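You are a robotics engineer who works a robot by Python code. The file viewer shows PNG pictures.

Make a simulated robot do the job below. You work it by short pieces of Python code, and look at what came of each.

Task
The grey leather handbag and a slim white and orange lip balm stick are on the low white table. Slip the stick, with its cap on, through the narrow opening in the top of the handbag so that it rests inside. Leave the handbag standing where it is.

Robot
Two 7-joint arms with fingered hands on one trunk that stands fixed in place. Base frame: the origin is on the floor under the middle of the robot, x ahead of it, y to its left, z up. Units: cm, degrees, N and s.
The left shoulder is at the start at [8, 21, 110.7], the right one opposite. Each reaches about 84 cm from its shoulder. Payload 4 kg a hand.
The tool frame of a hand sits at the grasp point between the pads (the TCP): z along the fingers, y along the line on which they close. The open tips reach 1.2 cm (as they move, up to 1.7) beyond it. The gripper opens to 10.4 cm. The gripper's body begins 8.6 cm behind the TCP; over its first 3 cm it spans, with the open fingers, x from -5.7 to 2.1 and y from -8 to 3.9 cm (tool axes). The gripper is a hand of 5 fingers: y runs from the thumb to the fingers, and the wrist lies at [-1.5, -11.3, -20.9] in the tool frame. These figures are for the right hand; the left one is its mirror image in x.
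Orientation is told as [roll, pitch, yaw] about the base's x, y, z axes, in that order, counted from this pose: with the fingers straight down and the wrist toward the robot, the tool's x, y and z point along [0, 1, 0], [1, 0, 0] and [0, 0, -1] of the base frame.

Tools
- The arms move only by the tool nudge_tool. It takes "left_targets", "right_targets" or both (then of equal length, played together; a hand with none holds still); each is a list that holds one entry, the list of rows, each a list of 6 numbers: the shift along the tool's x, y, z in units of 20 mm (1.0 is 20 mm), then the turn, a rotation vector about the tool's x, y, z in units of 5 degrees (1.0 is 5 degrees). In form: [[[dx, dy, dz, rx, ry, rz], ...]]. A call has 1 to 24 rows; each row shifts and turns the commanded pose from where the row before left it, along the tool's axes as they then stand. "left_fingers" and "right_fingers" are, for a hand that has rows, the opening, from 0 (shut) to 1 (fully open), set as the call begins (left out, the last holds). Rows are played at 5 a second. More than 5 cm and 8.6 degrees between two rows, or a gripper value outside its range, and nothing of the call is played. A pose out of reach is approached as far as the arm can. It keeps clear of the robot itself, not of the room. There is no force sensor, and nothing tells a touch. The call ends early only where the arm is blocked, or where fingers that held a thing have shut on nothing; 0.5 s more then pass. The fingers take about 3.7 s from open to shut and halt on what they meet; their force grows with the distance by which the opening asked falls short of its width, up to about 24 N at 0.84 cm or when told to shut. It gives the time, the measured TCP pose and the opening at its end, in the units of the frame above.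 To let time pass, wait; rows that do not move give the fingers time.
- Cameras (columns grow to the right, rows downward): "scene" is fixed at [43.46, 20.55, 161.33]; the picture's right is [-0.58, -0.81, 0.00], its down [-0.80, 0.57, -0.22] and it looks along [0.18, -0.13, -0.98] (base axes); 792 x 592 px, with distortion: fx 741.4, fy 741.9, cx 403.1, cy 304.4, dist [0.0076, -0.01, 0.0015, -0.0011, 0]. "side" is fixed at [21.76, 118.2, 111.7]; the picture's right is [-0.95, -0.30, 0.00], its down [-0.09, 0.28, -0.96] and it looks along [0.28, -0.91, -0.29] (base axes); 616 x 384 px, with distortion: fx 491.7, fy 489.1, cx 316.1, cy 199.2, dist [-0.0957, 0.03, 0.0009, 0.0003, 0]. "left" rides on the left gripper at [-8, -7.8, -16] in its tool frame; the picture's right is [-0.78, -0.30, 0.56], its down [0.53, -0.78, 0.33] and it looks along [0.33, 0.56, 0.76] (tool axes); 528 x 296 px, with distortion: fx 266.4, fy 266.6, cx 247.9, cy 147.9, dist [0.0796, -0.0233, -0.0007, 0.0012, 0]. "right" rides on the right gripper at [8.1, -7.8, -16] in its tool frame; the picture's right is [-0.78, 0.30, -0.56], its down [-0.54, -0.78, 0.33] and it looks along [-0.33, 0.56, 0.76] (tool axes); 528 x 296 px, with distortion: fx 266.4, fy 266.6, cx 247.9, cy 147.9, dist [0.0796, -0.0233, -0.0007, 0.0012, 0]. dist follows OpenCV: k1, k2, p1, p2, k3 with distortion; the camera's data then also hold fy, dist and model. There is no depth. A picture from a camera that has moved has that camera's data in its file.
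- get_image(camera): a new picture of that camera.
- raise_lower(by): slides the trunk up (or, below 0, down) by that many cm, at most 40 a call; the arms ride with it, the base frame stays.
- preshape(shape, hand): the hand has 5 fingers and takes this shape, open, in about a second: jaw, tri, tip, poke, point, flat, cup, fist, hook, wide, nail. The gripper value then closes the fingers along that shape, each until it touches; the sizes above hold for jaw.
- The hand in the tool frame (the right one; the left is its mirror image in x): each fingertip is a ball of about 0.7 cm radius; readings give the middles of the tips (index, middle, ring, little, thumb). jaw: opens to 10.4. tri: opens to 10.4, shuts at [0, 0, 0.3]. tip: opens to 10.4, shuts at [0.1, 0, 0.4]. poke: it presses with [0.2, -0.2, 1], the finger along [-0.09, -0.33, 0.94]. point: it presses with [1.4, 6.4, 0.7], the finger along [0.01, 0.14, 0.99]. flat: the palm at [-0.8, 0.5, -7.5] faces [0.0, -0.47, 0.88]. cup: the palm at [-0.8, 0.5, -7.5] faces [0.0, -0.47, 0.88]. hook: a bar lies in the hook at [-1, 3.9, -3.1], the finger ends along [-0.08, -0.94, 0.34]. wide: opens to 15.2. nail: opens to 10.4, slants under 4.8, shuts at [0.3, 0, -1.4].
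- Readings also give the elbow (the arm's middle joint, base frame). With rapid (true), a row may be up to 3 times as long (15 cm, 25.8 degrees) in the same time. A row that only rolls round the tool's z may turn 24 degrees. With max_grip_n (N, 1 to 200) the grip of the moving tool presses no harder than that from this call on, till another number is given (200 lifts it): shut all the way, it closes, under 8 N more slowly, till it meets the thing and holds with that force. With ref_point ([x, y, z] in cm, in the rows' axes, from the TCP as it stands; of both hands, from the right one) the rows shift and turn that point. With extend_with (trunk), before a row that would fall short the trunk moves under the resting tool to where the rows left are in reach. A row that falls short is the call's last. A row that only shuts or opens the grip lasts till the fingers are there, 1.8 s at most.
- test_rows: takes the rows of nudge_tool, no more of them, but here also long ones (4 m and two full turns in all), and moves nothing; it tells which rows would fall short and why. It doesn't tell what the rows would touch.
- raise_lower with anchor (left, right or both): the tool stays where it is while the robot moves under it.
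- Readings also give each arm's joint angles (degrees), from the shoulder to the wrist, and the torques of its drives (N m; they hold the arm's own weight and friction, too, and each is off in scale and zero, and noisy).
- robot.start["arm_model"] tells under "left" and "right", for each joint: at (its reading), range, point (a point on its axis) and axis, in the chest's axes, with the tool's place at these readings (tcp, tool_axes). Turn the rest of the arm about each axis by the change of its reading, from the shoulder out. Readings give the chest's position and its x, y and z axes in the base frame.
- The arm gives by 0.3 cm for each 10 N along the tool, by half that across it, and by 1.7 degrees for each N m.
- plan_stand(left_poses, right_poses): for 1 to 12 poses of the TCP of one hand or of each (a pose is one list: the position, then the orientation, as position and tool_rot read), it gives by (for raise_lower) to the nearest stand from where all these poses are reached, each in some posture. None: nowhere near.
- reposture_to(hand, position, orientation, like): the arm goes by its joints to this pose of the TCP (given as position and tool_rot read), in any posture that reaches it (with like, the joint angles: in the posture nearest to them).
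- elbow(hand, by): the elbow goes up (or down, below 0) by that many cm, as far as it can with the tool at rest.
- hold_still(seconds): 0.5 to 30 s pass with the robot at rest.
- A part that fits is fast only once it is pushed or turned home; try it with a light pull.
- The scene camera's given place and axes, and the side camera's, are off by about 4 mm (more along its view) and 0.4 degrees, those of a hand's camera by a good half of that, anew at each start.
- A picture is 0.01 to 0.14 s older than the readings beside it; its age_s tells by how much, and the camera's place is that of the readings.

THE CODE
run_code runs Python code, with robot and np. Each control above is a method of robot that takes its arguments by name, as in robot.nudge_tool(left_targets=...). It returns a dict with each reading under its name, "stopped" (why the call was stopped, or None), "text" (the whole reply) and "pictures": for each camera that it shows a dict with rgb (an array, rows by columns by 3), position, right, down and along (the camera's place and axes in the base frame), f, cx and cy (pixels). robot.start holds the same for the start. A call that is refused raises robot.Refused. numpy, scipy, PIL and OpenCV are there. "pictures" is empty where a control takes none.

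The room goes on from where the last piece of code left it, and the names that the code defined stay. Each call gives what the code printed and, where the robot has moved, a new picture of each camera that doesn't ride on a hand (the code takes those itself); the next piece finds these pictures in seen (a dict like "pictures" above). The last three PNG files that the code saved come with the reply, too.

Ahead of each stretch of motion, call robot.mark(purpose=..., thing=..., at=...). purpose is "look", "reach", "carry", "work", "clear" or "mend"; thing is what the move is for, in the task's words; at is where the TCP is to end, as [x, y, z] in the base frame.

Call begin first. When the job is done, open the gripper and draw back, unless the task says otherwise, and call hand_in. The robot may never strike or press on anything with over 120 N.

Request:
begin()

```text
The code runs in /workdir/runs/start0.
clock: 0.0
left_position: [43.48, 25.81, 89.67]
left_tool_rot: [0.0, 0.1, 0.0]
left_finger_gap: 10.35
left_shape: jaw
left_fingertips: [[-0.54, 5.78, 0.3], [1.13, 5.91, 0.37], [2.83, 5.97, -0.01], [4.28, 5.64, -1.86], [-0.1, -5.89, 0.19]]
left_joint angles: [18.0, 27.7, -3.5, 124.1, 11.3, -115.0, -6.1]
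left_joint torques: [0.18, 5.25, -0.29, 3.74, 0.24, 0.92, 0.0]
left_elbow: [19.72, 24.99, 83.49]
right_position: [58.3, -12.02, 93.16]
right_tool_rot: [0.0, 0.1, 0.0]
right_finger_gap: 10.37
right_shape: jaw
right_fingertips: [[0.65, 5.76, 0.3], [-1.09, 5.93, 0.44], [-2.78, 5.88, -0.02], [-4.31, 5.72, -1.88], [0.03, -5.92, 0.12]]
right_joint angles: [-25.7, 52.1, 21.0, 90.1, -20.9, -100.6, -4.4]
right_joint torques: [0.47, 18.33, -2.6, 5.24, 0.12, 0.63, -0.05]
right_elbow: [27.86, -10.55, 90.75]
trunk travel left (down, up): [-48.2, 35.8]
chest position: [0.38, 0.06, 110.78]
chest axes: [[1.0, 0.0, -0.0026], [0.0, 1.0, -0.0006], [0.0026, 0.0006, 1.0]]
at 0 s; pictures: scene, side
```

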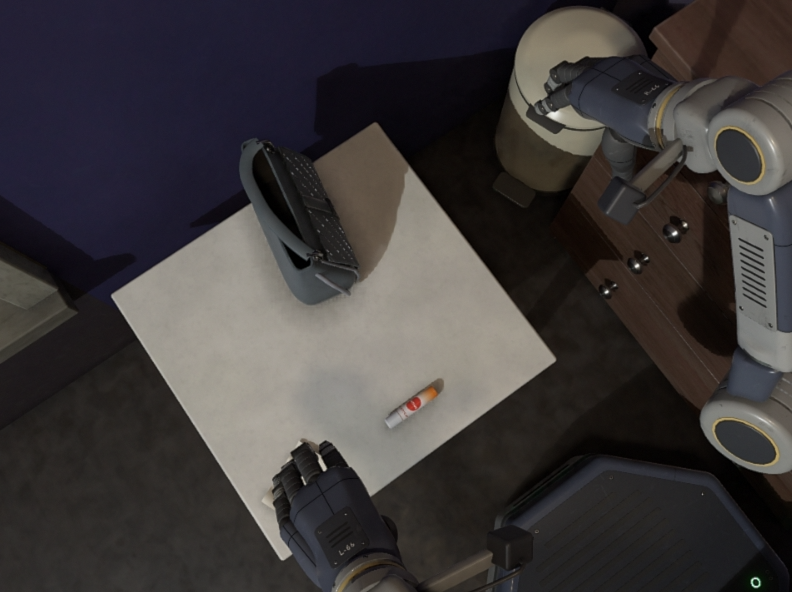

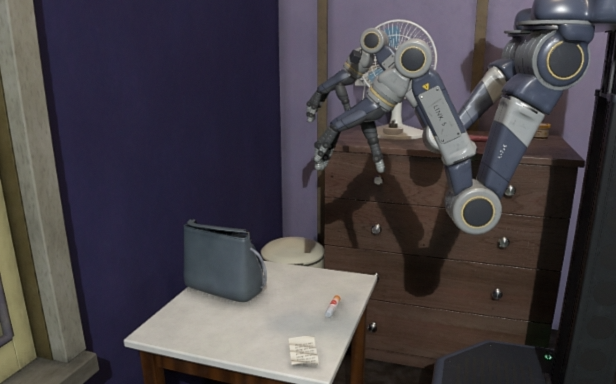

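```python
import numpy as np, cv2
from PIL import Image
print(robot.start.keys())
print(robot.start['arm_model'])
P=robot.start['pictures']
for k,v in P.items(): print(k,{a:b for a,b in v.items() if a!='rgb'})
def crop(p,x0,y0,x1,y1,s,name,g=1.0):
    im=p['rgb'][y0:y1,x0:x1]
    im=(255*(im/255.)**g).astype(np.uint8)
    im=cv2.resize(im,None,fx=s,fy=s,interpolation=cv2.INTER_CUBIC)
    Image.fromarray(im).save(name)
crop(P['scene'],220,120,400,320,5,'a.png',0.6)
crop(P['side'],160,200,390,384,5,'b.png',0.8)
crop(P['scene'],370,360,460,440,10,'c.png')
```

```text
dict_keys(['stopped', 'text', 'clock', 'left_position', 'left_tool_rot', 'left_finger_gap', 'left_shape', 'left_fingertips', 'left_joint angles', 'left_joint torques', 'left_elbow', 'right_position', 'right_tool_rot', 'right_finger_gap', 'right_shape', 'right_fingertips', 'right_joint angles', 'right_joint torques', 'right_elbow', 'trunk travel left (down, up)', 'chest position', 'chest axes', 'pictures', 'arm_model'])
{'left': {'at': [17.98, 27.72, -3.54, 124.08, 11.28, -115.0, -6.13], 'range': [[-107.0, 107.0], [-66.0, 124.0], [-147.0, 147.0], [2.0, 147.0], [-164.0, 164.0], [-115.0, 115.0], [-172.0, 172.0]], 'point': [[7.69, 20.93, 7.04], [7.71, 20.94, 0.04], [11.72, 22.23, -7.91], [19.34, 24.83, -27.41], [22.07, 25.28, -18.0], [31.49, 27.24, -0.01], [35.73, 27.25, -5.59]], 'axis': [[-0.0026, -0.0006, 1.0], [0.3087, -0.9512, 0.0003], [-0.4448, -0.1441, 0.884], [0.2562, -0.9662, -0.0286], [-0.4616, -0.0963, -0.8818], [0.0851, -0.9943, 0.0641], [-0.6052, -0.0005, 0.7961]], 'slides': [False, False, False, False, False, False, False], 'tcp': [42.92, 25.76, -20.89], 'tool_axes': [[-0.0001, 1.0, 0.0006], [1.0, 0.0001, 0.0042], [0.0042, 0.0006, -1.0]]}, 'right': {'at': [-25.68, 52.09, 20.97, 90.1, -20.86, -100.59,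 -4.35], 'range': [[-107.0, 107.0], [-66.0, 124.0], [-147.0, 147.0], [2.0, 147.0], [-164.0, 164.0], [-115.0, 115.0], [-172.0, 172.0]], 'point': [[7.69, -21.07, 7.02], [7.71, -21.06, 0.02], [14.13, -17.98, -5.49], [27.75, -10.65, -19.83], [32.75, -12.05, -11.51], [46.39, -13.58, 3.58], [50.63, -13.58, -2.0]], 'axis': [[0.0026, 0.0006, -1.0], [0.4333, -0.9012, 0.0006], [0.7126, 0.3422, -0.6124], [0.2072, -0.9367, -0.2824], [0.669, -0.0749, 0.7395], [-0.0606, -0.9971, -0.0463], [0.6052, 0.0002, -0.7961]], 'slides': [False, False, False, False, False, False, False], 'tcp': [57.83, -12.08, -17.3], 'tool_axes': [[0.0001, 1.0, 0.0003], [1.0, -0.0001, 0.0043], [0.0043, 0.0003, -1.0]]}}
scene {'position': array([ 43.46,  20.55, 161.33]), 'right': array([-0.5797, -0.8148,  0.    ]), 'down': array([-0.7952,  0.5657, -0.2182]), 'along': array([ 0.1778, -0.1265, -0.9759]), 'f': 741.4, 'cx': 403.1, 'cy': 304.4, 'fy': 741.9, 'dist': array([ 0.0076, -0.01  ,  0.0015, -0.0011,  0.    ]), 'model': 'radial', 'age_s': 0.036}
right {'position': array([ 50.47,  -3.87, 109.08]), 'right': array([ 0.2977, -0.7761,  0.556 ]), 'down': array([-0.7759, -0.536 , -0.3328]), 'along': array([ 0.5562, -0.3323, -0.7617]), 'f': 266.4, 'cx': 247.9, 'cy': 147.9, 'fy': 266.6, 'dist': array([ 0.0796, -0.0233, -0.0007,  0.0012,  0.    ]), 'model': 'radial', 'age_s': 0.054}
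left {'position': array([ 35.6 ,  17.94, 105.51]), 'right': array([-0.2965, -0.7766, -0.5559]), 'down': array([-0.7764,  0.535 , -0.3331]), 'along': array([ 0.5561,  0.3328, -0.7616]), 'f': 266.4, 'cx': 247.9, 'cy': 147.9, 'fy': 266.6, 'dist': array([ 0.0796, -0.0233, -0.0007,  0.0012,  0.    ]), 'model': 'radial', 'age_s': 0.036}
side {'position': array([ 21.76, 118.2 , 111.7 ]), 'right': array([-0.9546, -0.2979,  0.    ]), 'down': array([-0.0877,  0.2811, -0.9557]), 'along': array([ 0.2847, -0.9123, -0.2944]), 'f': 491.7, 'cx': 316.1, 'cy': 199.2, 'fy': 489.1, 'dist': array([-0.0957,  0.03  ,  0.0009,  0.0003,  0.    ]), 'model': 'radial', 'age_s': 0.024}
at 0 s; pictures: a.png, b.png, c.png
```

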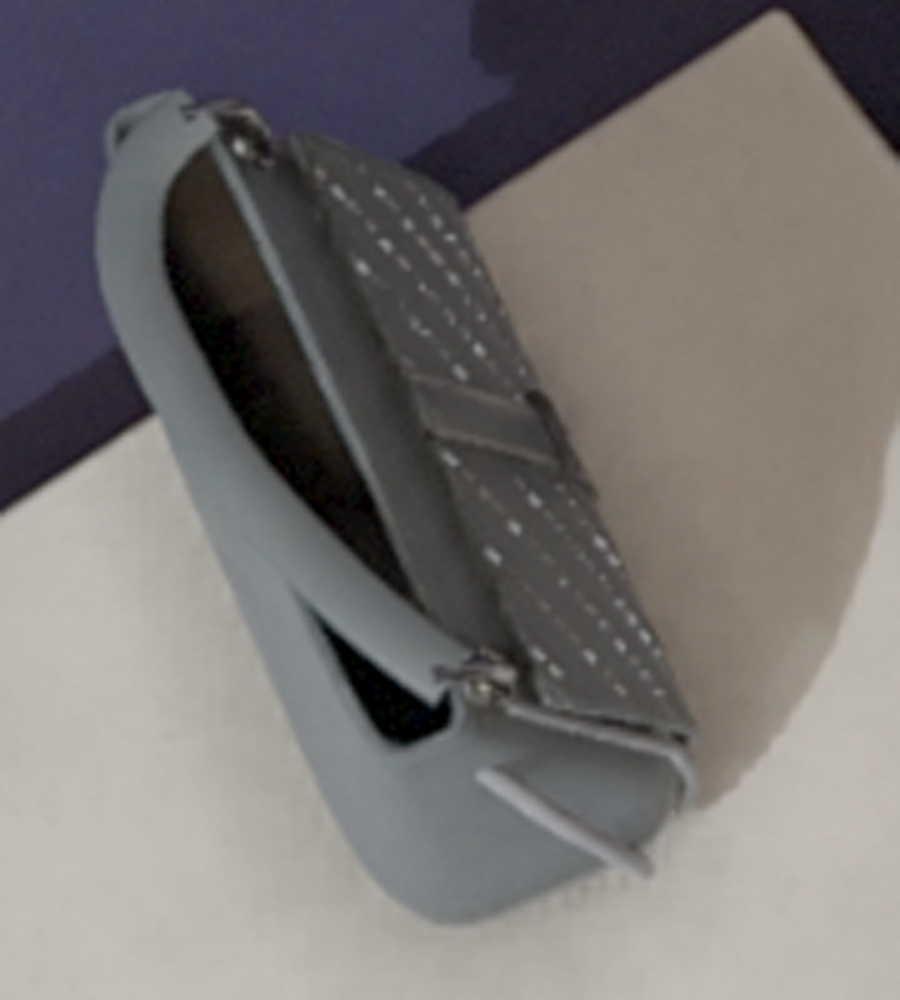

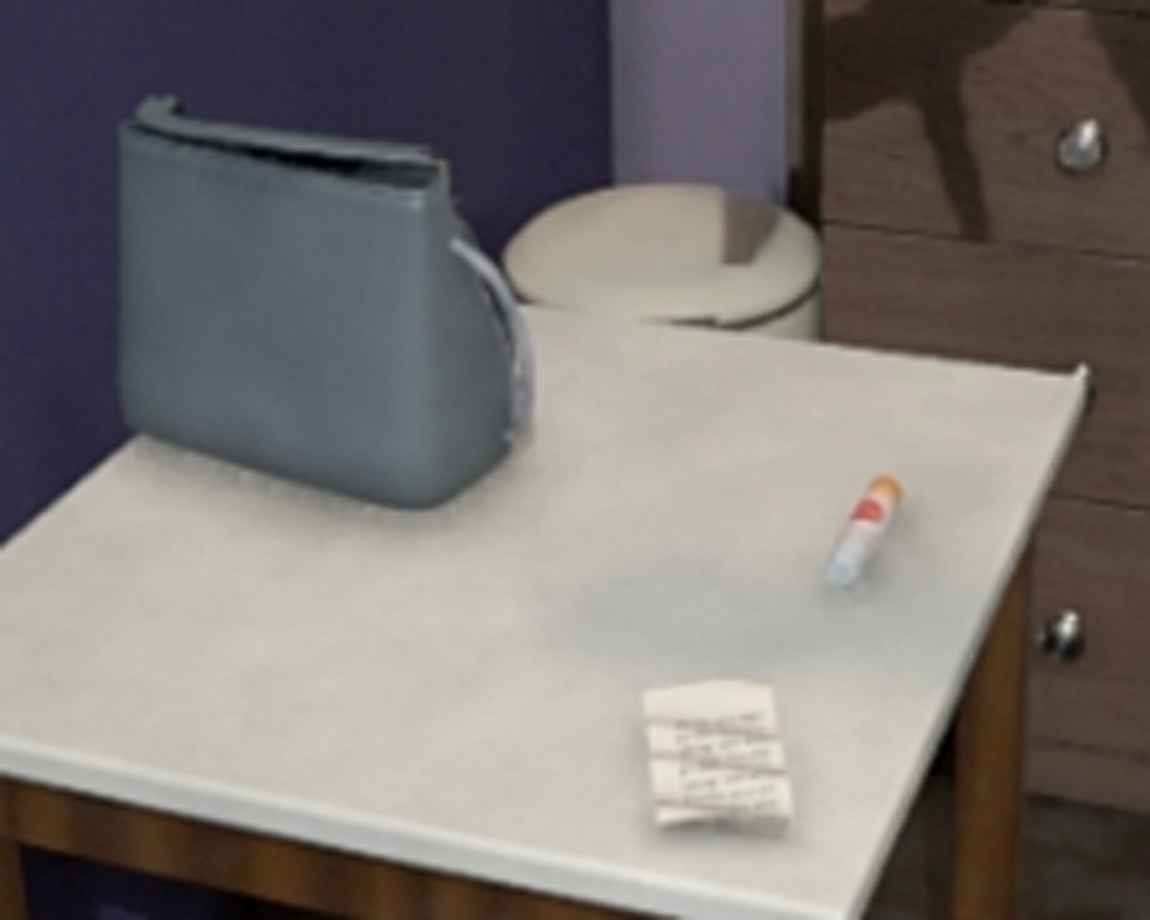

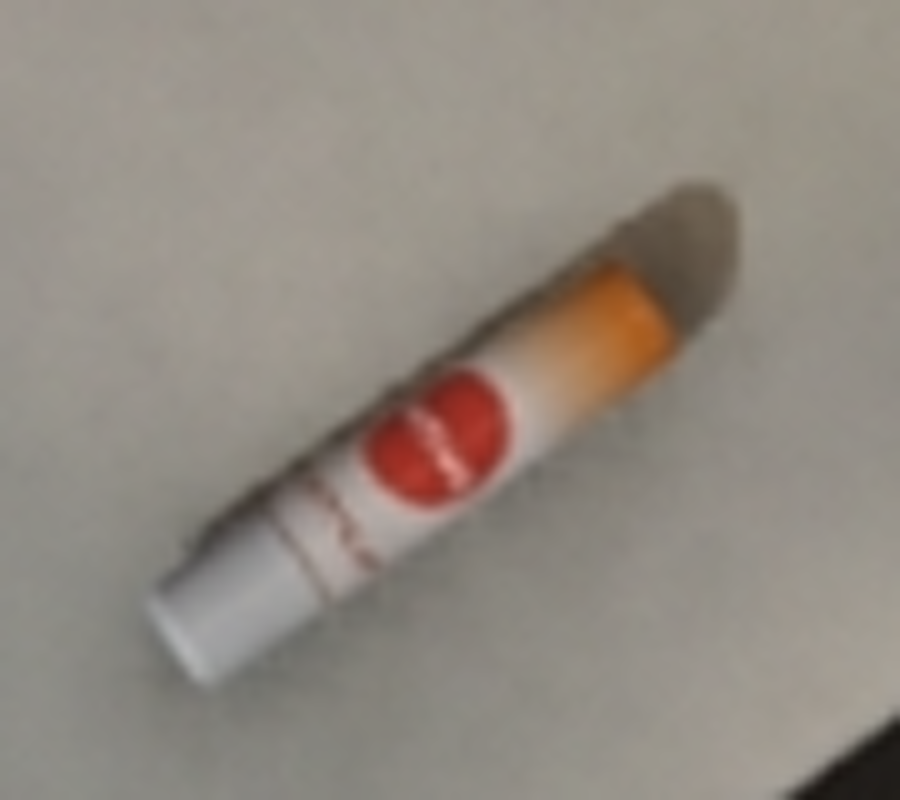

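```python
def K(p): return np.array([[p['f'],0,p['cx']],[0,p['fy'],p['cy']],[0,0,1.]])
def Rm(p): return np.array([p['right'],p['down'],p['along']])
def ray(p,u,v):
    x=cv2.undistortPoints(np.array([[[u,v]]],float),K(p),np.array(p['dist']))[0,0]
    d=Rm(p).T@np.array([x[0],x[1],1]); return np.array(p['position']),d/np.linalg.norm(d)
def onz(p,u,v,z):
    o,d=ray(p,u,v); return o+d*(z-o[2])/d[2]
def proj(p,X):
    X=np.atleast_2d(np.array(X,float)); c=(X-p['position'])@Rm(p).T
    return cv2.projectPoints(c,np.zeros(3),np.zeros(3),K(p),np.array(p['dist']))[0][:,0]
def tri(*obs):
    A=np.zeros((3,3));b=np.zeros(3);rs=[]
    for p,u,v in obs:
        o,d=ray(p,u,v);M=np.eye(3)-np.outer(d,d);A+=M;b+=M@o;rs.append((o,M))
    X=np.linalg.solve(A,b)
    return X.round(2),[round(float(np.linalg.norm(M@(X-o))),2) for o,M in rs]
def cp(x0,y0,s,u,v): return (x0+(u+.5)/s-.5,y0+(v+.5)/s-.5)
S,D=P['scene'],P['side']
print('corner near right',tri((S,555.5,359.5),(D,377,274.5)))
print('corner far left',tri((S,111.5,295.5),(D,124.5,340)))
print('stick white',tri((S,*cp(370,360,10,180,640)),(D,*cp(160,200,5,843,572))))
print('stick orange',tri((S,*cp(370,360,10,650,300)),(D,*cp(160,200,5,888,488))))
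print('bag near-left top',tri((S,*cp(220,120,5,400,755)),(D,*cp(160,200,5,420,197))))
print('bag far-left top',tri((S,*cp(220,120,5,110,130)),(D,*cp(160,200,5,122,125))))
print('near ring',tri((S,*cp(220,120,5,485,665)),(D,*cp(160,200,5,440,160))))
crop(P['left'],0,0,528,296,2.5,'a.png',0.8)
crop(P['right'],0,0,528,296,2.5,'b.png',0.8)
```

```text
corner near right (array([43.19, -7.72, 50.23]), [0.23, 0.23])
corner far left (array([90.74, 41.77, 49.89]), [0.24, 0.24])
stick white (array([50.07, 18.46, 50.93]), [0.2, 0.2])
stick orange (array([50.12,  9.91, 51.03]), [0.18, 0.18])
bag near-left top (array([72.14, 16.74, 67.02]), [0.12, 0.12])
bag far-left top (array([91.08, 13.38, 67.58]), [0.22, 0.22])
near ring (array([72.57, 13.58, 67.79]), [0.19, 0.19])
at 0 s; pictures: a.png, b.png
```

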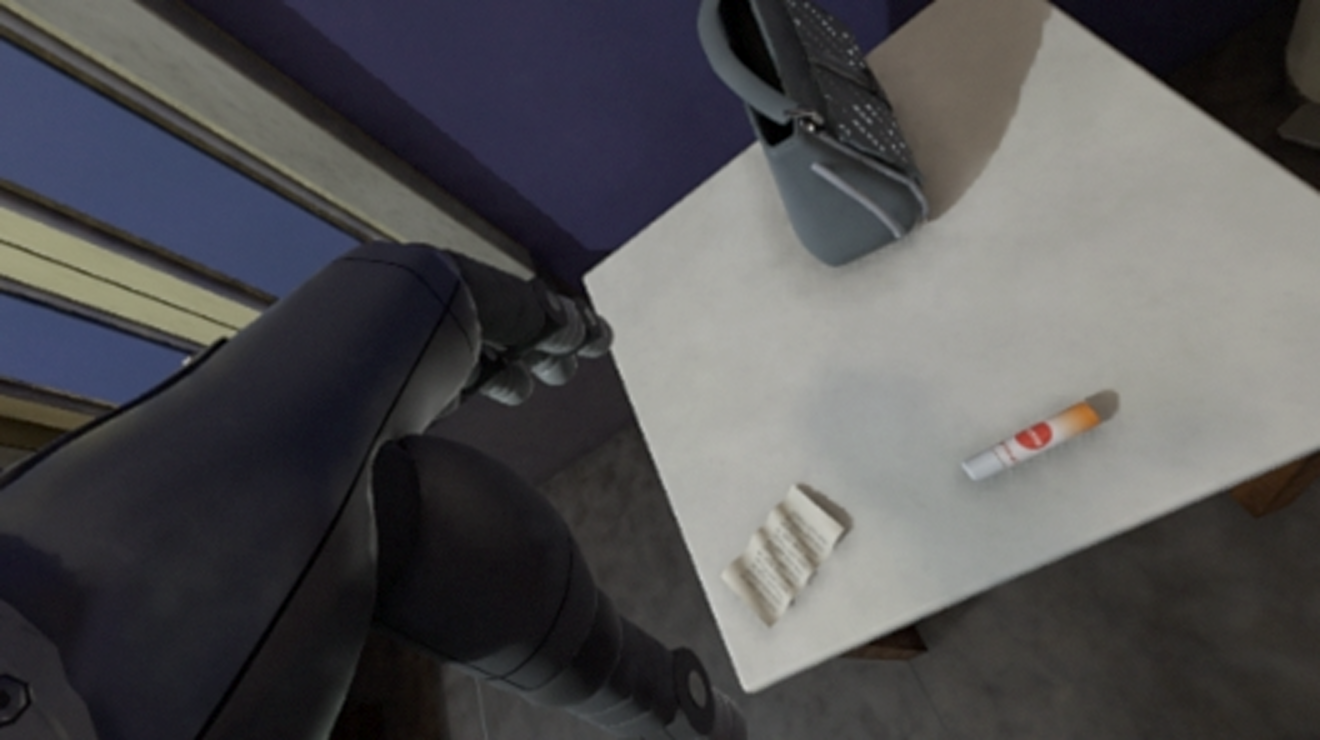

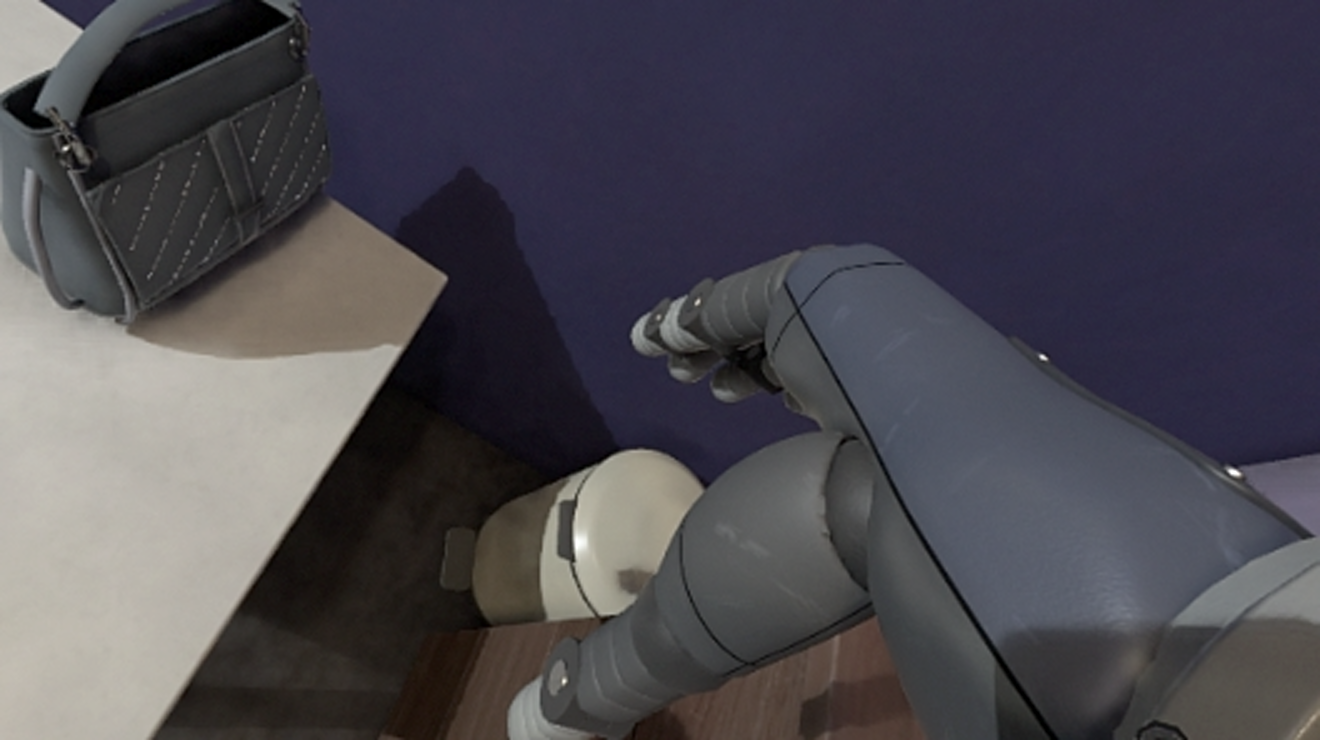

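```python
def avg(cam,n=6):
    ps=[robot.get_image(camera=cam)['pictures'][cam] for _ in range(n)]
    p=dict(ps[-1]); p['rgb']=np.mean([q['rgb'] for q in ps],0).astype(np.uint8); return p
S,D,L0,R0=[avg(c) for c in ['scene','side','left','right']]
def rect(p,z,x0,x1,y0,y1,s=30,g=0.6,grid=2):
    # image: up = +x, right = -y
    xs=np.arange(x1,x0,-1/s); ys=np.arange(y1,y0,-1/s)
    XX,YY=np.meshgrid(xs,ys,indexing='ij')
    uv=proj(p,np.c_[XX.ravel(),YY.ravel(),np.full(XX.size,z)]).reshape(*XX.shape,2).astype(np.float32)
    im=cv2.remap((255*(p['rgb']/255.)**g).astype(np.uint8),uv[...,0],uv[...,1],cv2.INTER_CUBIC)
    ov=im.copy()
    for x in range(int(np.ceil(x0)),int(x1)+1):
        if x%grid==0:
            r=int((x1-x)*s);cv2.line(ov,(0,r),(im.shape[1],r),(0,255,0),1);cv2.putText(im,str(x),(0,r),0,.45,(255,255,0),1);cv2.putText(ov,str(x),(0,r),0,.45,(255,255,0),1)
    for y in range(int(np.ceil(y0)),int(y1)+1):
        if y%grid==0:
            c=int((y1-y)*s);cv2.line(ov,(c,0),(c,im.shape[0]),(0,255,0),1);cv2.putText(im,str(y),(c,12),0,.45,(255,255,0),1);cv2.putText(ov,str(y),(c,12),0,.45,(255,255,0),1)
    return cv2.addWeighted(im,.75,ov,.25,0)
Image.fromarray(np.hstack([rect(p,67.1,68,96,6,21) for p in (S,L0,R0)])).save('a.png')
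crop(L0,260,0,390,120,8,'b.png',0.55)
crop(R0,0,0,150,140,8,'c.png',0.55)
```

```text
at 0 s; pictures: a.png, b.png, c.png
```

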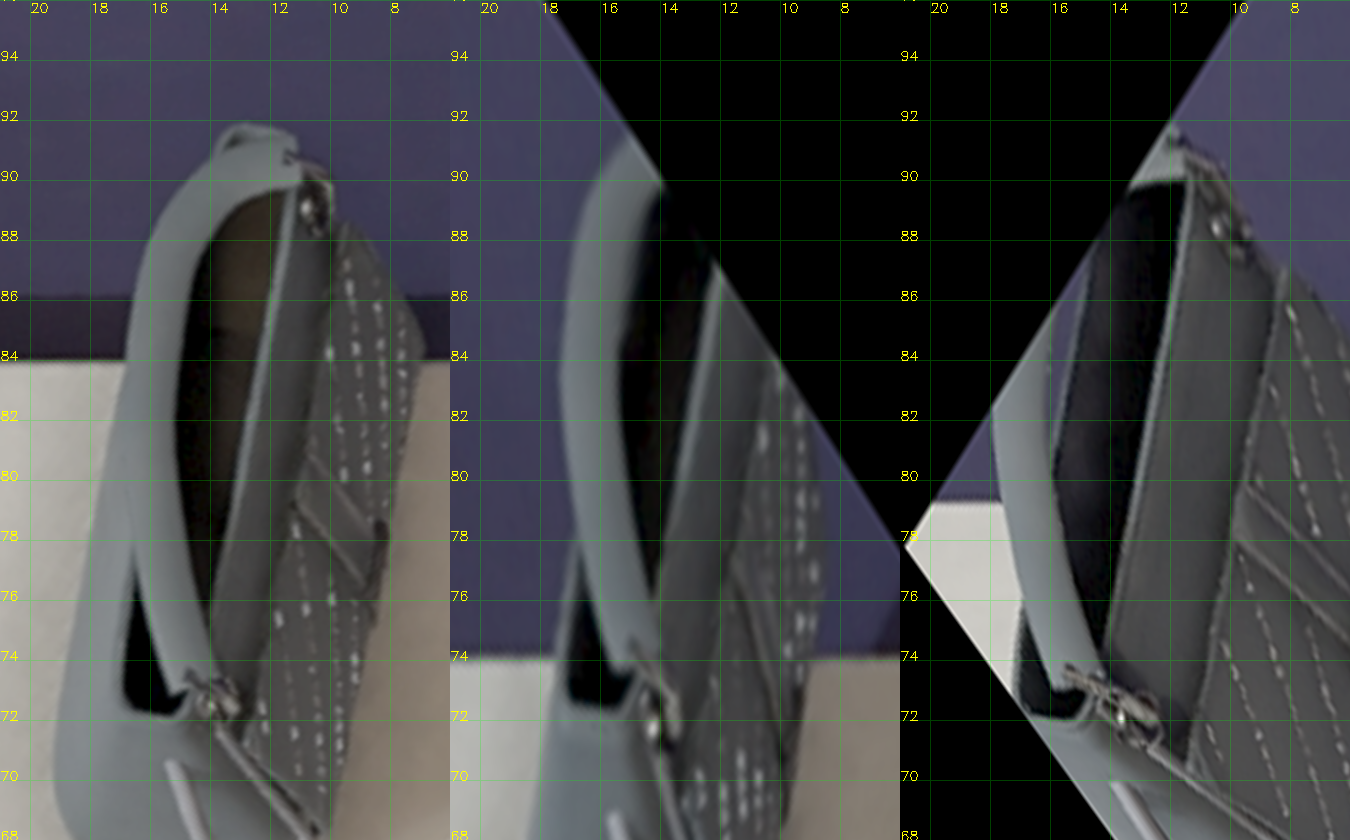

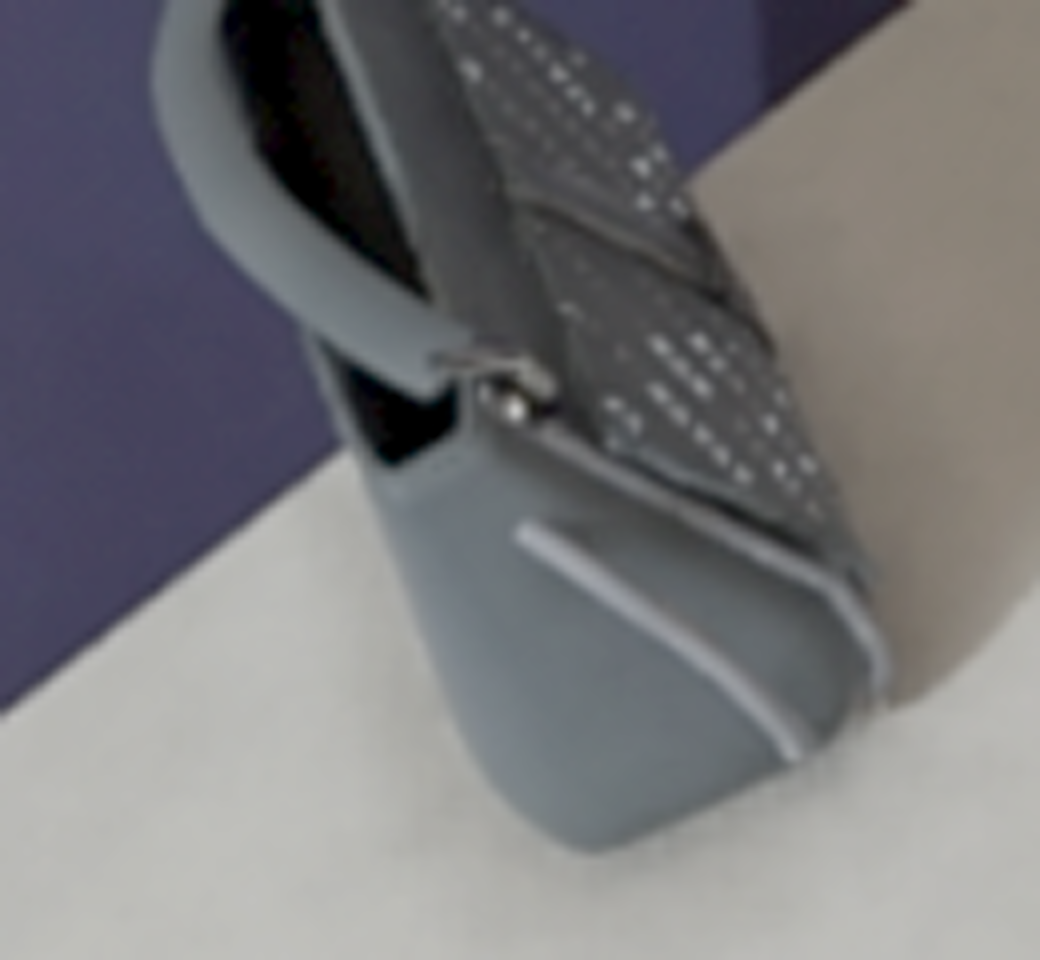

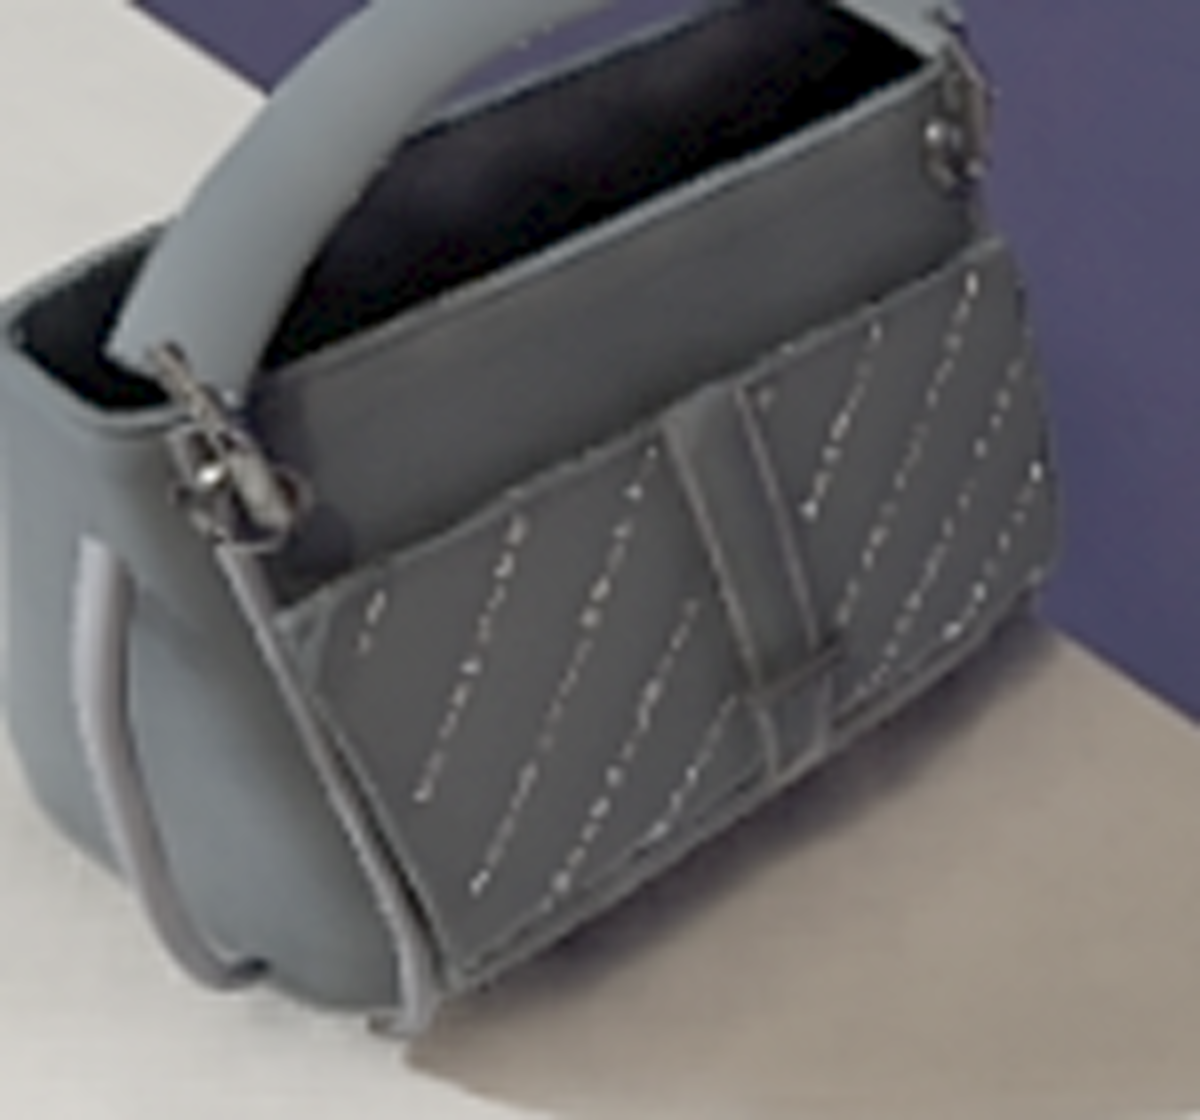

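```python
from scipy.spatial.transform import Rotation as Ro, Slerp
R0m=np.array([[0,1,0],[1,0,0],[0,0,-1.]]).T
def R_of(rpy): return Ro.from_euler('xyz',rpy,degrees=True).as_matrix()@R0m
def rpy_of(R): return Ro.from_matrix(R@R0m.T).as_euler('xyz',degrees=True)
Image.fromarray(np.hstack([rect(p,50.9,46,54,7,21,s=50,g=0.9,grid=1) for p in (S,L0)])).save('a.png')
crop(S,0,0,792,592,1.6,'b.png',0.5)
crop(D,175,210,275,310,10,'c.png',0.6)
print('table corners')
print(tri((S,111.5,295.5),(D,124.5,340),(L0,*cp(0,0,2.5,583,277))))
print(tri((S,376,122),(R0,*cp(0,0,2.5,447,277))))
print(tri((S,281.5,560),(L0,*cp(0,0,2.5,746,692))))
print('wall base',onz(S,60,385,0),onz(S,470,120,0))
def insR(p,t,h=-10):
    p,t,h=np.radians([p,t,h]);s=np.array([np.cos(h),np.sin(h),0]);n=np.array([-np.sin(h),np.cos(h),0]);Z=np.array([0,0,1.])
    x=np.cos(p)*Z+np.sin(p)*s;f=np.cos(p)*s-np.sin(p)*Z;z=np.cos(t)*f+np.sin(t)*n
    return np.c_[x,np.cross(z,x),z]
for p in (15,20,25,30):
    r=rpy_of(insR(p,27)); 
    print(p,r,robot.plan_stand(left_poses=[[50.1,16.3,51.6,0,0,0],[85.3,13.6,70.5,*r],[85.3,13.6,77,*r]])['text'])
```

```text
table corners
(array([90.57, 42.01, 50.2 ]), [0.32, 0.34, 0.3])
(array([91.08, -7.87, 49.8 ]), [0.13, 0.13])
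(array([43.16, 42.08, 49.46]), [0.27, 0.27])
wall base [101.46333607  70.67311976   0.        ] [100.04425586 -39.11602106   0.        ]
15 [ 76.5723043    6.74792239 -73.79525884] by: -30.0
20 [ 72.03212891   8.93268165 -74.41502609] by: -30.0
25 [ 67.43793792  11.06162459 -75.2131266 ] by: None
30 [ 62.77767468  13.12023383 -76.18995536] by: None
at 0 s; pictures: scene, side, a.png, b.png, c.png
```

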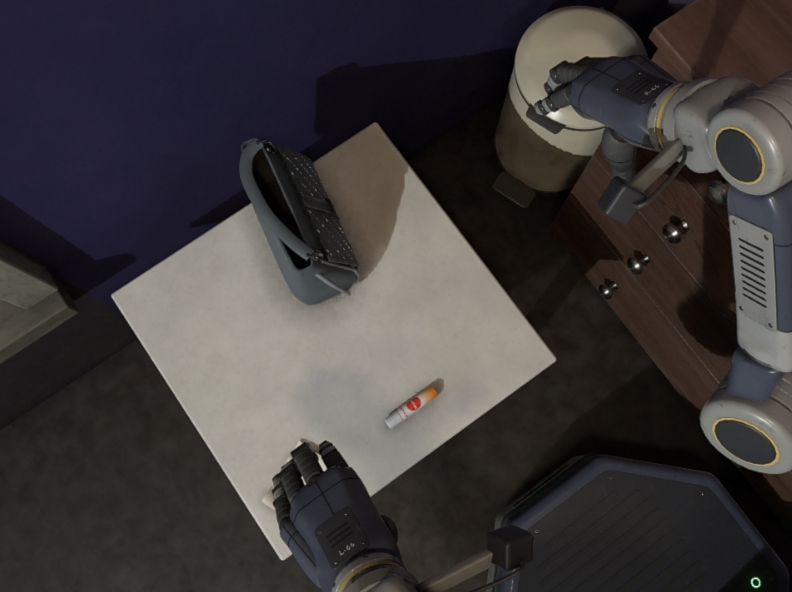

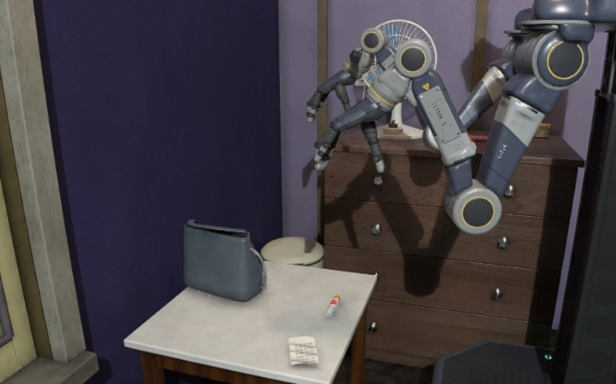

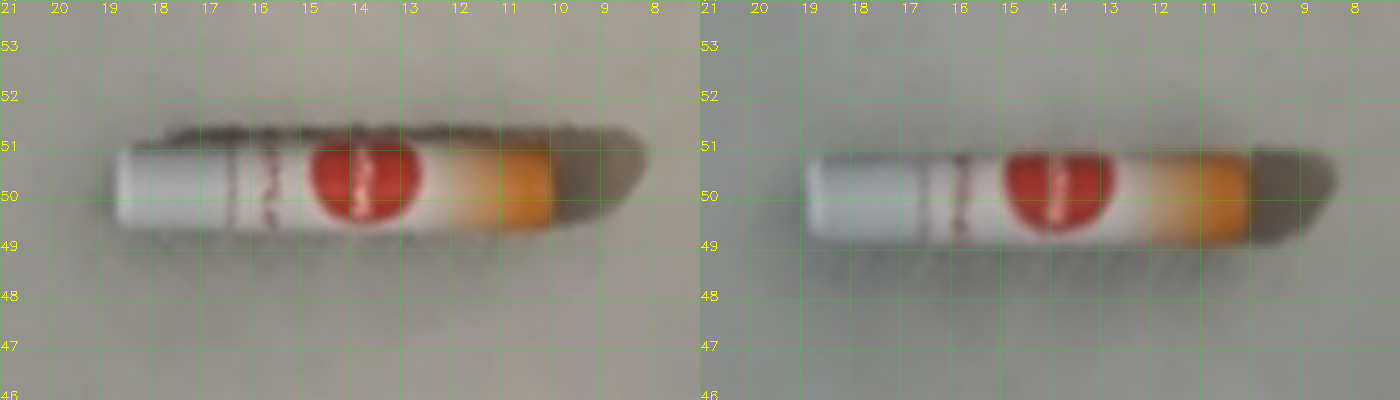

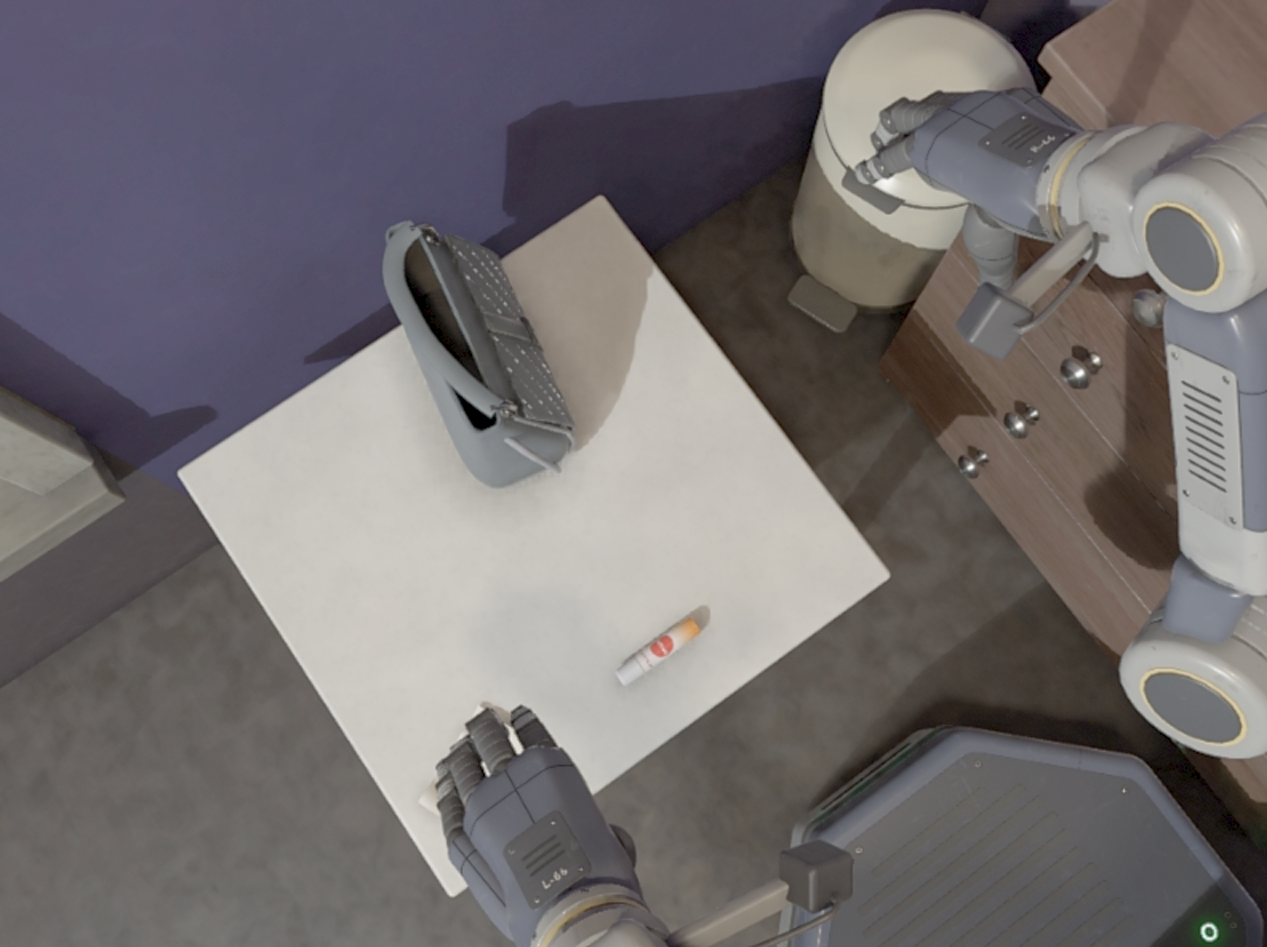

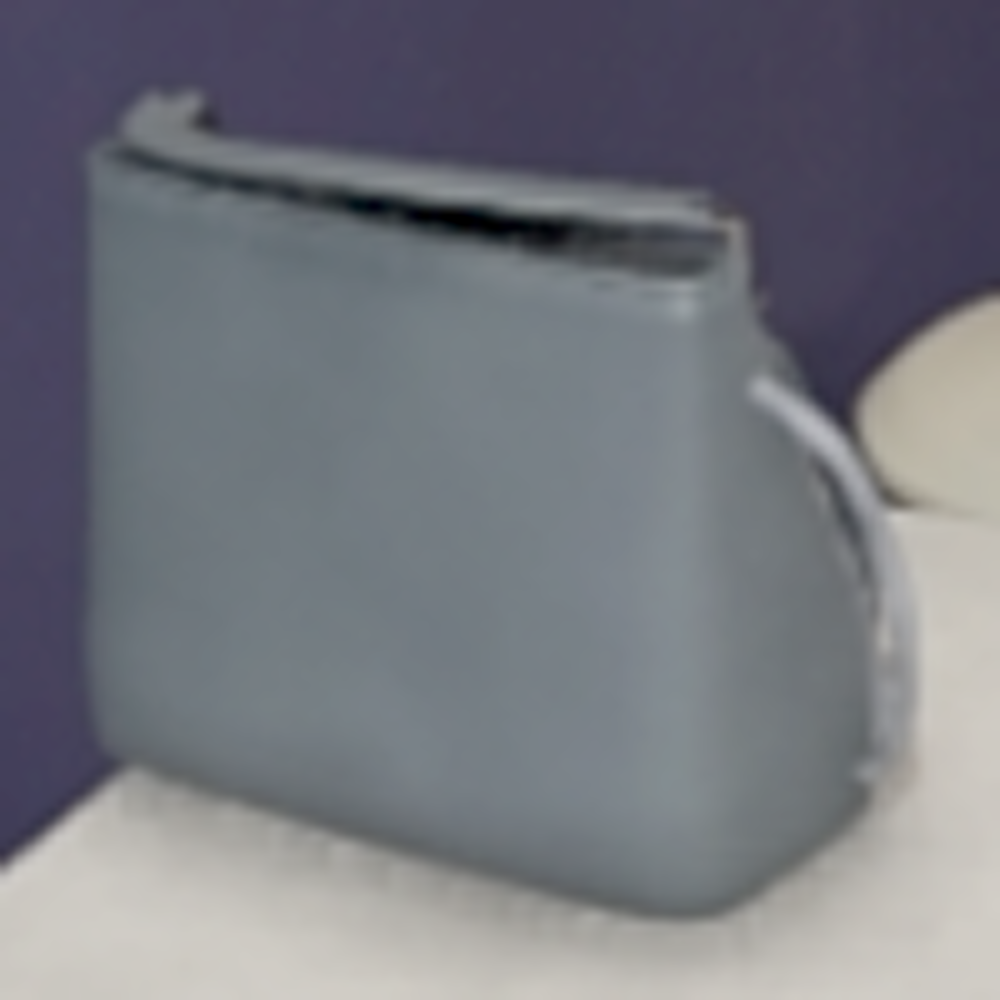

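```python
dr=onz(S,553,228,0); print('dresser foot',dr, 'knob',tri((S,673,233),(D,376,230)), 'base light',tri((S,755.5,582),(D,548,357)))
assert dr[1]<-33
robot.mark(purpose='reach',thing='lip balm stick',at=[50.1,16.9,51.6])
r=robot.preshape(shape='tri',hand='left'); print(r['left_fingertips'])
r=robot.raise_lower(by=-30); print(r['text'])
L1=avg('left'); R1=avg('right')
crop(L1,0,0,528,296,2.5,'a.png',0.8)
crop(R1,0,0,528,296,2.5,'b.png',0.8)
```

```text
dresser foot [ 67.57257858 -38.61968251   0.        ] knob (array([ 48.27, -33.17,  54.02]), [0.06, 0.06]) base light (array([ -7.57, -18.5 ,  24.89]), [0.15, 0.15])
[[-0.64, 5.79, 0.27], [0.92, 5.95, 0.41], [2.49, -0.79, -5.0], [3.59, -0.98, -5.44], [-0.1, -5.89, 0.19]]
clock: 5.2
left_position: [43.29, 25.8, 59.53]
left_tool_rot: [-0.1, 0.1, 0.0]
left_finger_gap: 10.22
left_shape: tri
left_fingertips: [[-0.64, 5.79, 0.27], [0.92, 5.95, 0.41], [2.52, -0.67, -5.55], [3.64, -0.82, -6.21], [0.03, -6.07, 0.09]]
left_joint angles: [18.1, 27.8, -3.8, 123.9, 11.3, -114.9, -6.0]
left_joint torques: [-0.06, 4.6, -0.14, 3.54, 0.14, 1.02, -0.04]
left_elbow: [19.63, 24.88, 53.61]
right_position: [58.24, -11.94, 63.17]
right_tool_rot: [-0.1, 0.1, 0.0]
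right_finger_gap: 10.37
right_shape: jaw
right_fingertips: [[0.65, 5.76, 0.3], [-1.09, 5.93, 0.44], [-2.78, 5.88, -0.02], [-4.31, 5.72, -1.88], [0.03, -5.92, 0.12]]
right_joint angles: [-25.6, 52.2, 20.8, 89.9, -20.8, -100.6, -4.2]
right_joint torques: [0.19, 17.84, -2.53, 4.93, 0.19, 0.69, -0.02]
right_elbow: [27.88, -10.71, 61.07]
trunk travel left (down, up): [-18.2, 65.8]
chest position: [0.31, 0.06, 80.71]
chest axes: [[1.0, 0.0, -0.0025], [0.0, 1.0, -0.0006], [0.0025, 0.0006, 1.0]]
at 5 s; pictures: scene, side, a.png, b.png
```

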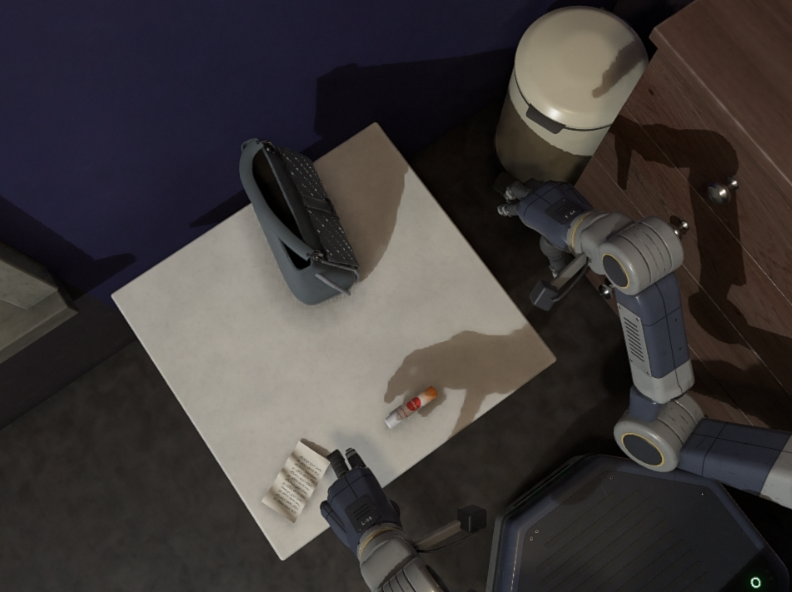

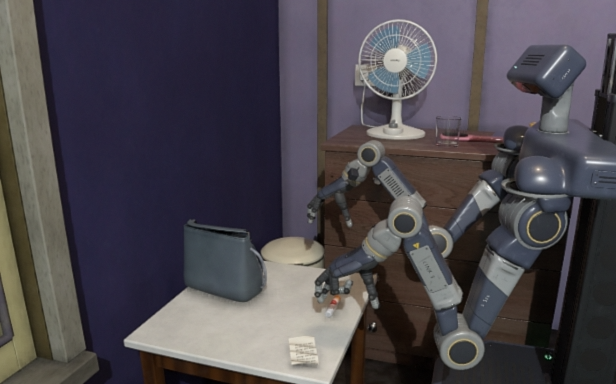

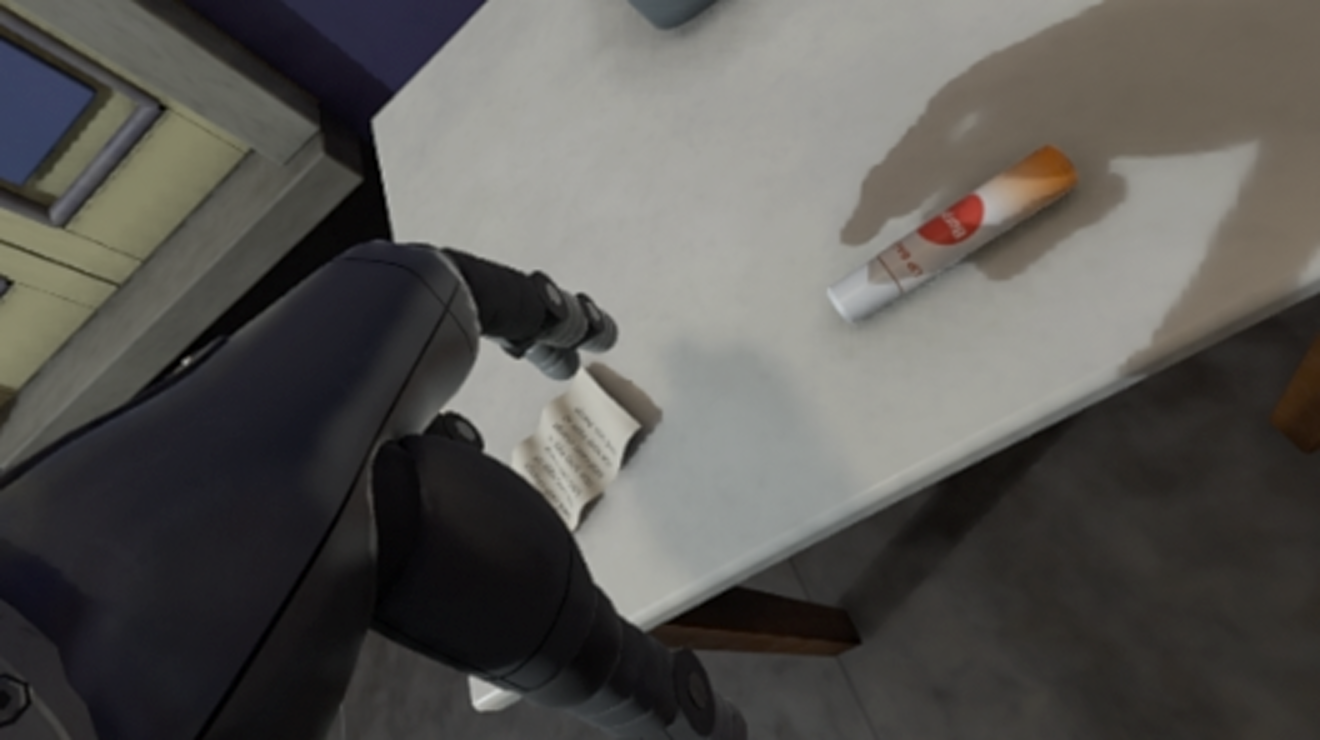

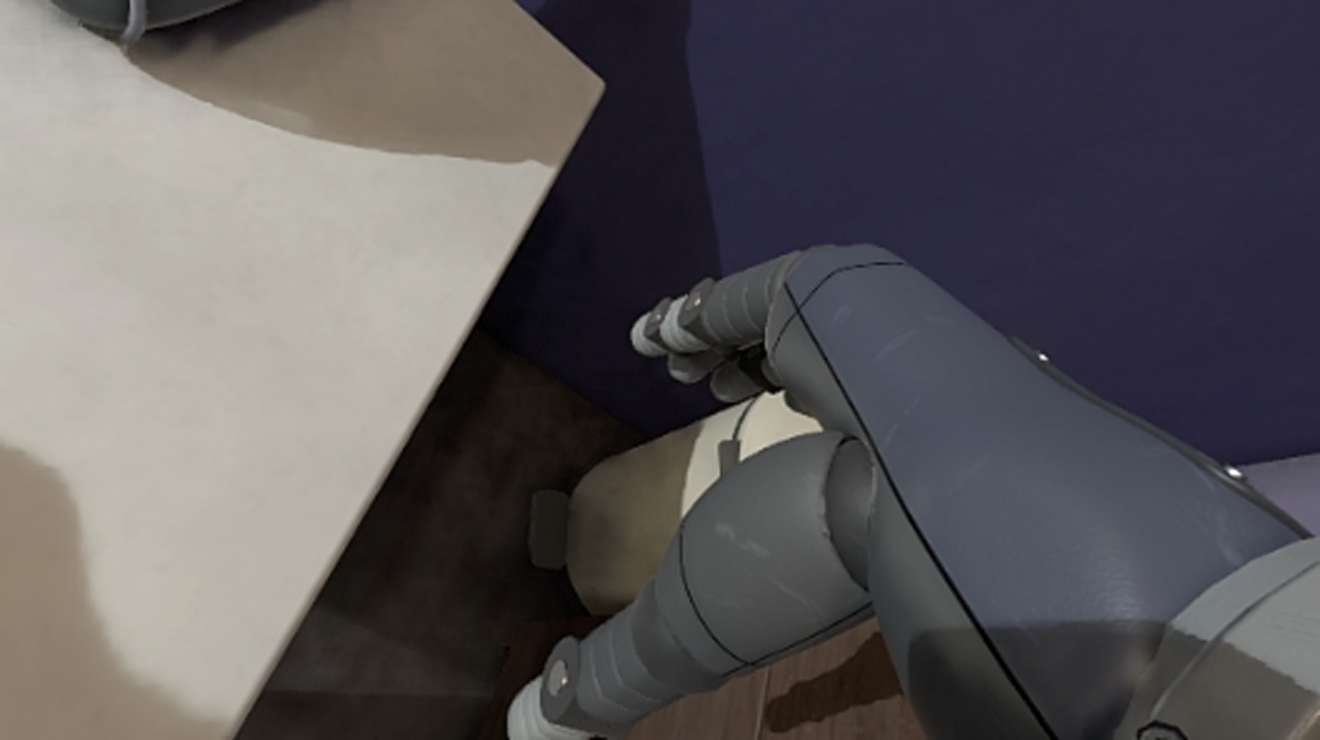

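```python
last=r
def redc(p,guess,rad):
    u,v=proj(p,guess)[0]; im=p['rgb'].astype(float)
    yy,xx=np.mgrid[:im.shape[0],:im.shape[1]]
    m=(im[...,0]>1.7*im[...,1])&(im[...,1]<1.5*im[...,2])&((xx-u)**2+(yy-v)**2<rad**2)
    return xx[m].mean(),yy[m].mean()
g=[50.2,13.8,51.7]
obs=[(S,*redc(S,g,10)),(L0,*redc(L0,g,8)),(L1,*redc(L1,g,16)),(D,*redc(D,g,5))]
print(tri(*obs),tri(*obs[1:3]))
print('corner FL',tri((L0,*cp(0,0,2.5,583,277)),(L1,*cp(0,0,2.5,371,122))))
print('corner FR',tri((R0,*cp(0,0,2.5,447,277)),(R1,*cp(0,0,2.5,605,84))))
Image.fromarray(np.hstack([rect(p,50.9,46,54,7,21,s=50,g=0.9,grid=1) for p in (L0,L1)])).save('a.png')
def pose(r): return np.array(r['left_position']),R_of(r['left_tool_rot'])
def rows_from(poses,start):
    p0,Rq=start;rows=[]
    for p,R in poses:
        rows.append([*(Rq.T@(np.array(p)-p0)/2),*(np.degrees(Ro.from_matrix(Rq.T@R).as_rotvec())/5)])
        p0,Rq=np.array(p),R
    return [[float(a) for a in row] for row in rows]
def line(a,b,n,ease=True):
    sl=Slerp([0,1],Ro.from_matrix([a[1],b[1]]));out=[]
    for i in range(1,n+1):
        s=i/n
        if ease: s=.5*s+.5*(3*s*s-2*s**3)
        out.append((np.array(a[0])*(1-s)+np.array(b[0])*s,sl(min(s,1)).as_matrix()))
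    return out
st=pose(last)
for p,t in ((15,27),(15,32),(20,30),(10,30)):
    Ri=insR(p,t)
    path=[([50.1,16.9,56],R0m),([50.1,16.9,51.6],R0m),([50.1,16.9,58],R0m),([65,16,76],Slerp([0,1],Ro.from_matrix([R0m,Ri]))(.6).as_matrix()),([85,13.6,77.5],Ri),([85,13.6,70],Ri)]
    print(p,t,robot.test_rows(left_targets=[rows_from(path,st)])['text'])
```

```text
(array([50.08, 13.72, 51.73]), [0.3, 0.16, 0.08, 0.18]) (array([49.9 , 13.79, 51.98]), [0.08, 0.08])
corner FL (array([90.72, 42.35, 50.2 ]), [0.02, 0.02])
corner FR (array([90.76, -7.95, 50.09]), [0.19, 0.19])
15 27 every row is in reach
left fingertips at the last pose, as now bent (base frame): [[86.7, 8.2, 68.6], [87.2, 8.0, 70.2], [80.3, 12.5, 73.9], [79.9, 12.3, 75.2], [83.5, 19.4, 70.8]]
15 32 every row is in reach
left fingertips at the last pose, as now bent (base frame): [[87.1, 8.4, 68.5], [87.7, 8.3, 70.1], [80.4, 12.0, 73.9], [80.0, 11.8, 75.1], [83.0, 19.2, 71.0]]
20 30 every row is in reach
left fingertips at the last pose, as now bent (base frame): [[86.8, 8.3, 68.3], [87.5, 8.2, 69.9], [80.7, 12.2, 74.3], [80.4, 11.9, 75.5], [83.3, 19.3, 71.1]]
10 30 every row is in reach
left fingertips at the last pose, as now bent (base frame): [[87.1, 8.3, 68.8], [87.5, 8.2, 70.5], [80.1, 12.3, 73.5], [79.6, 12.1, 74.7], [83.2, 19.3, 70.7]]
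at 5 s; pictures: scene, side, a.png
```

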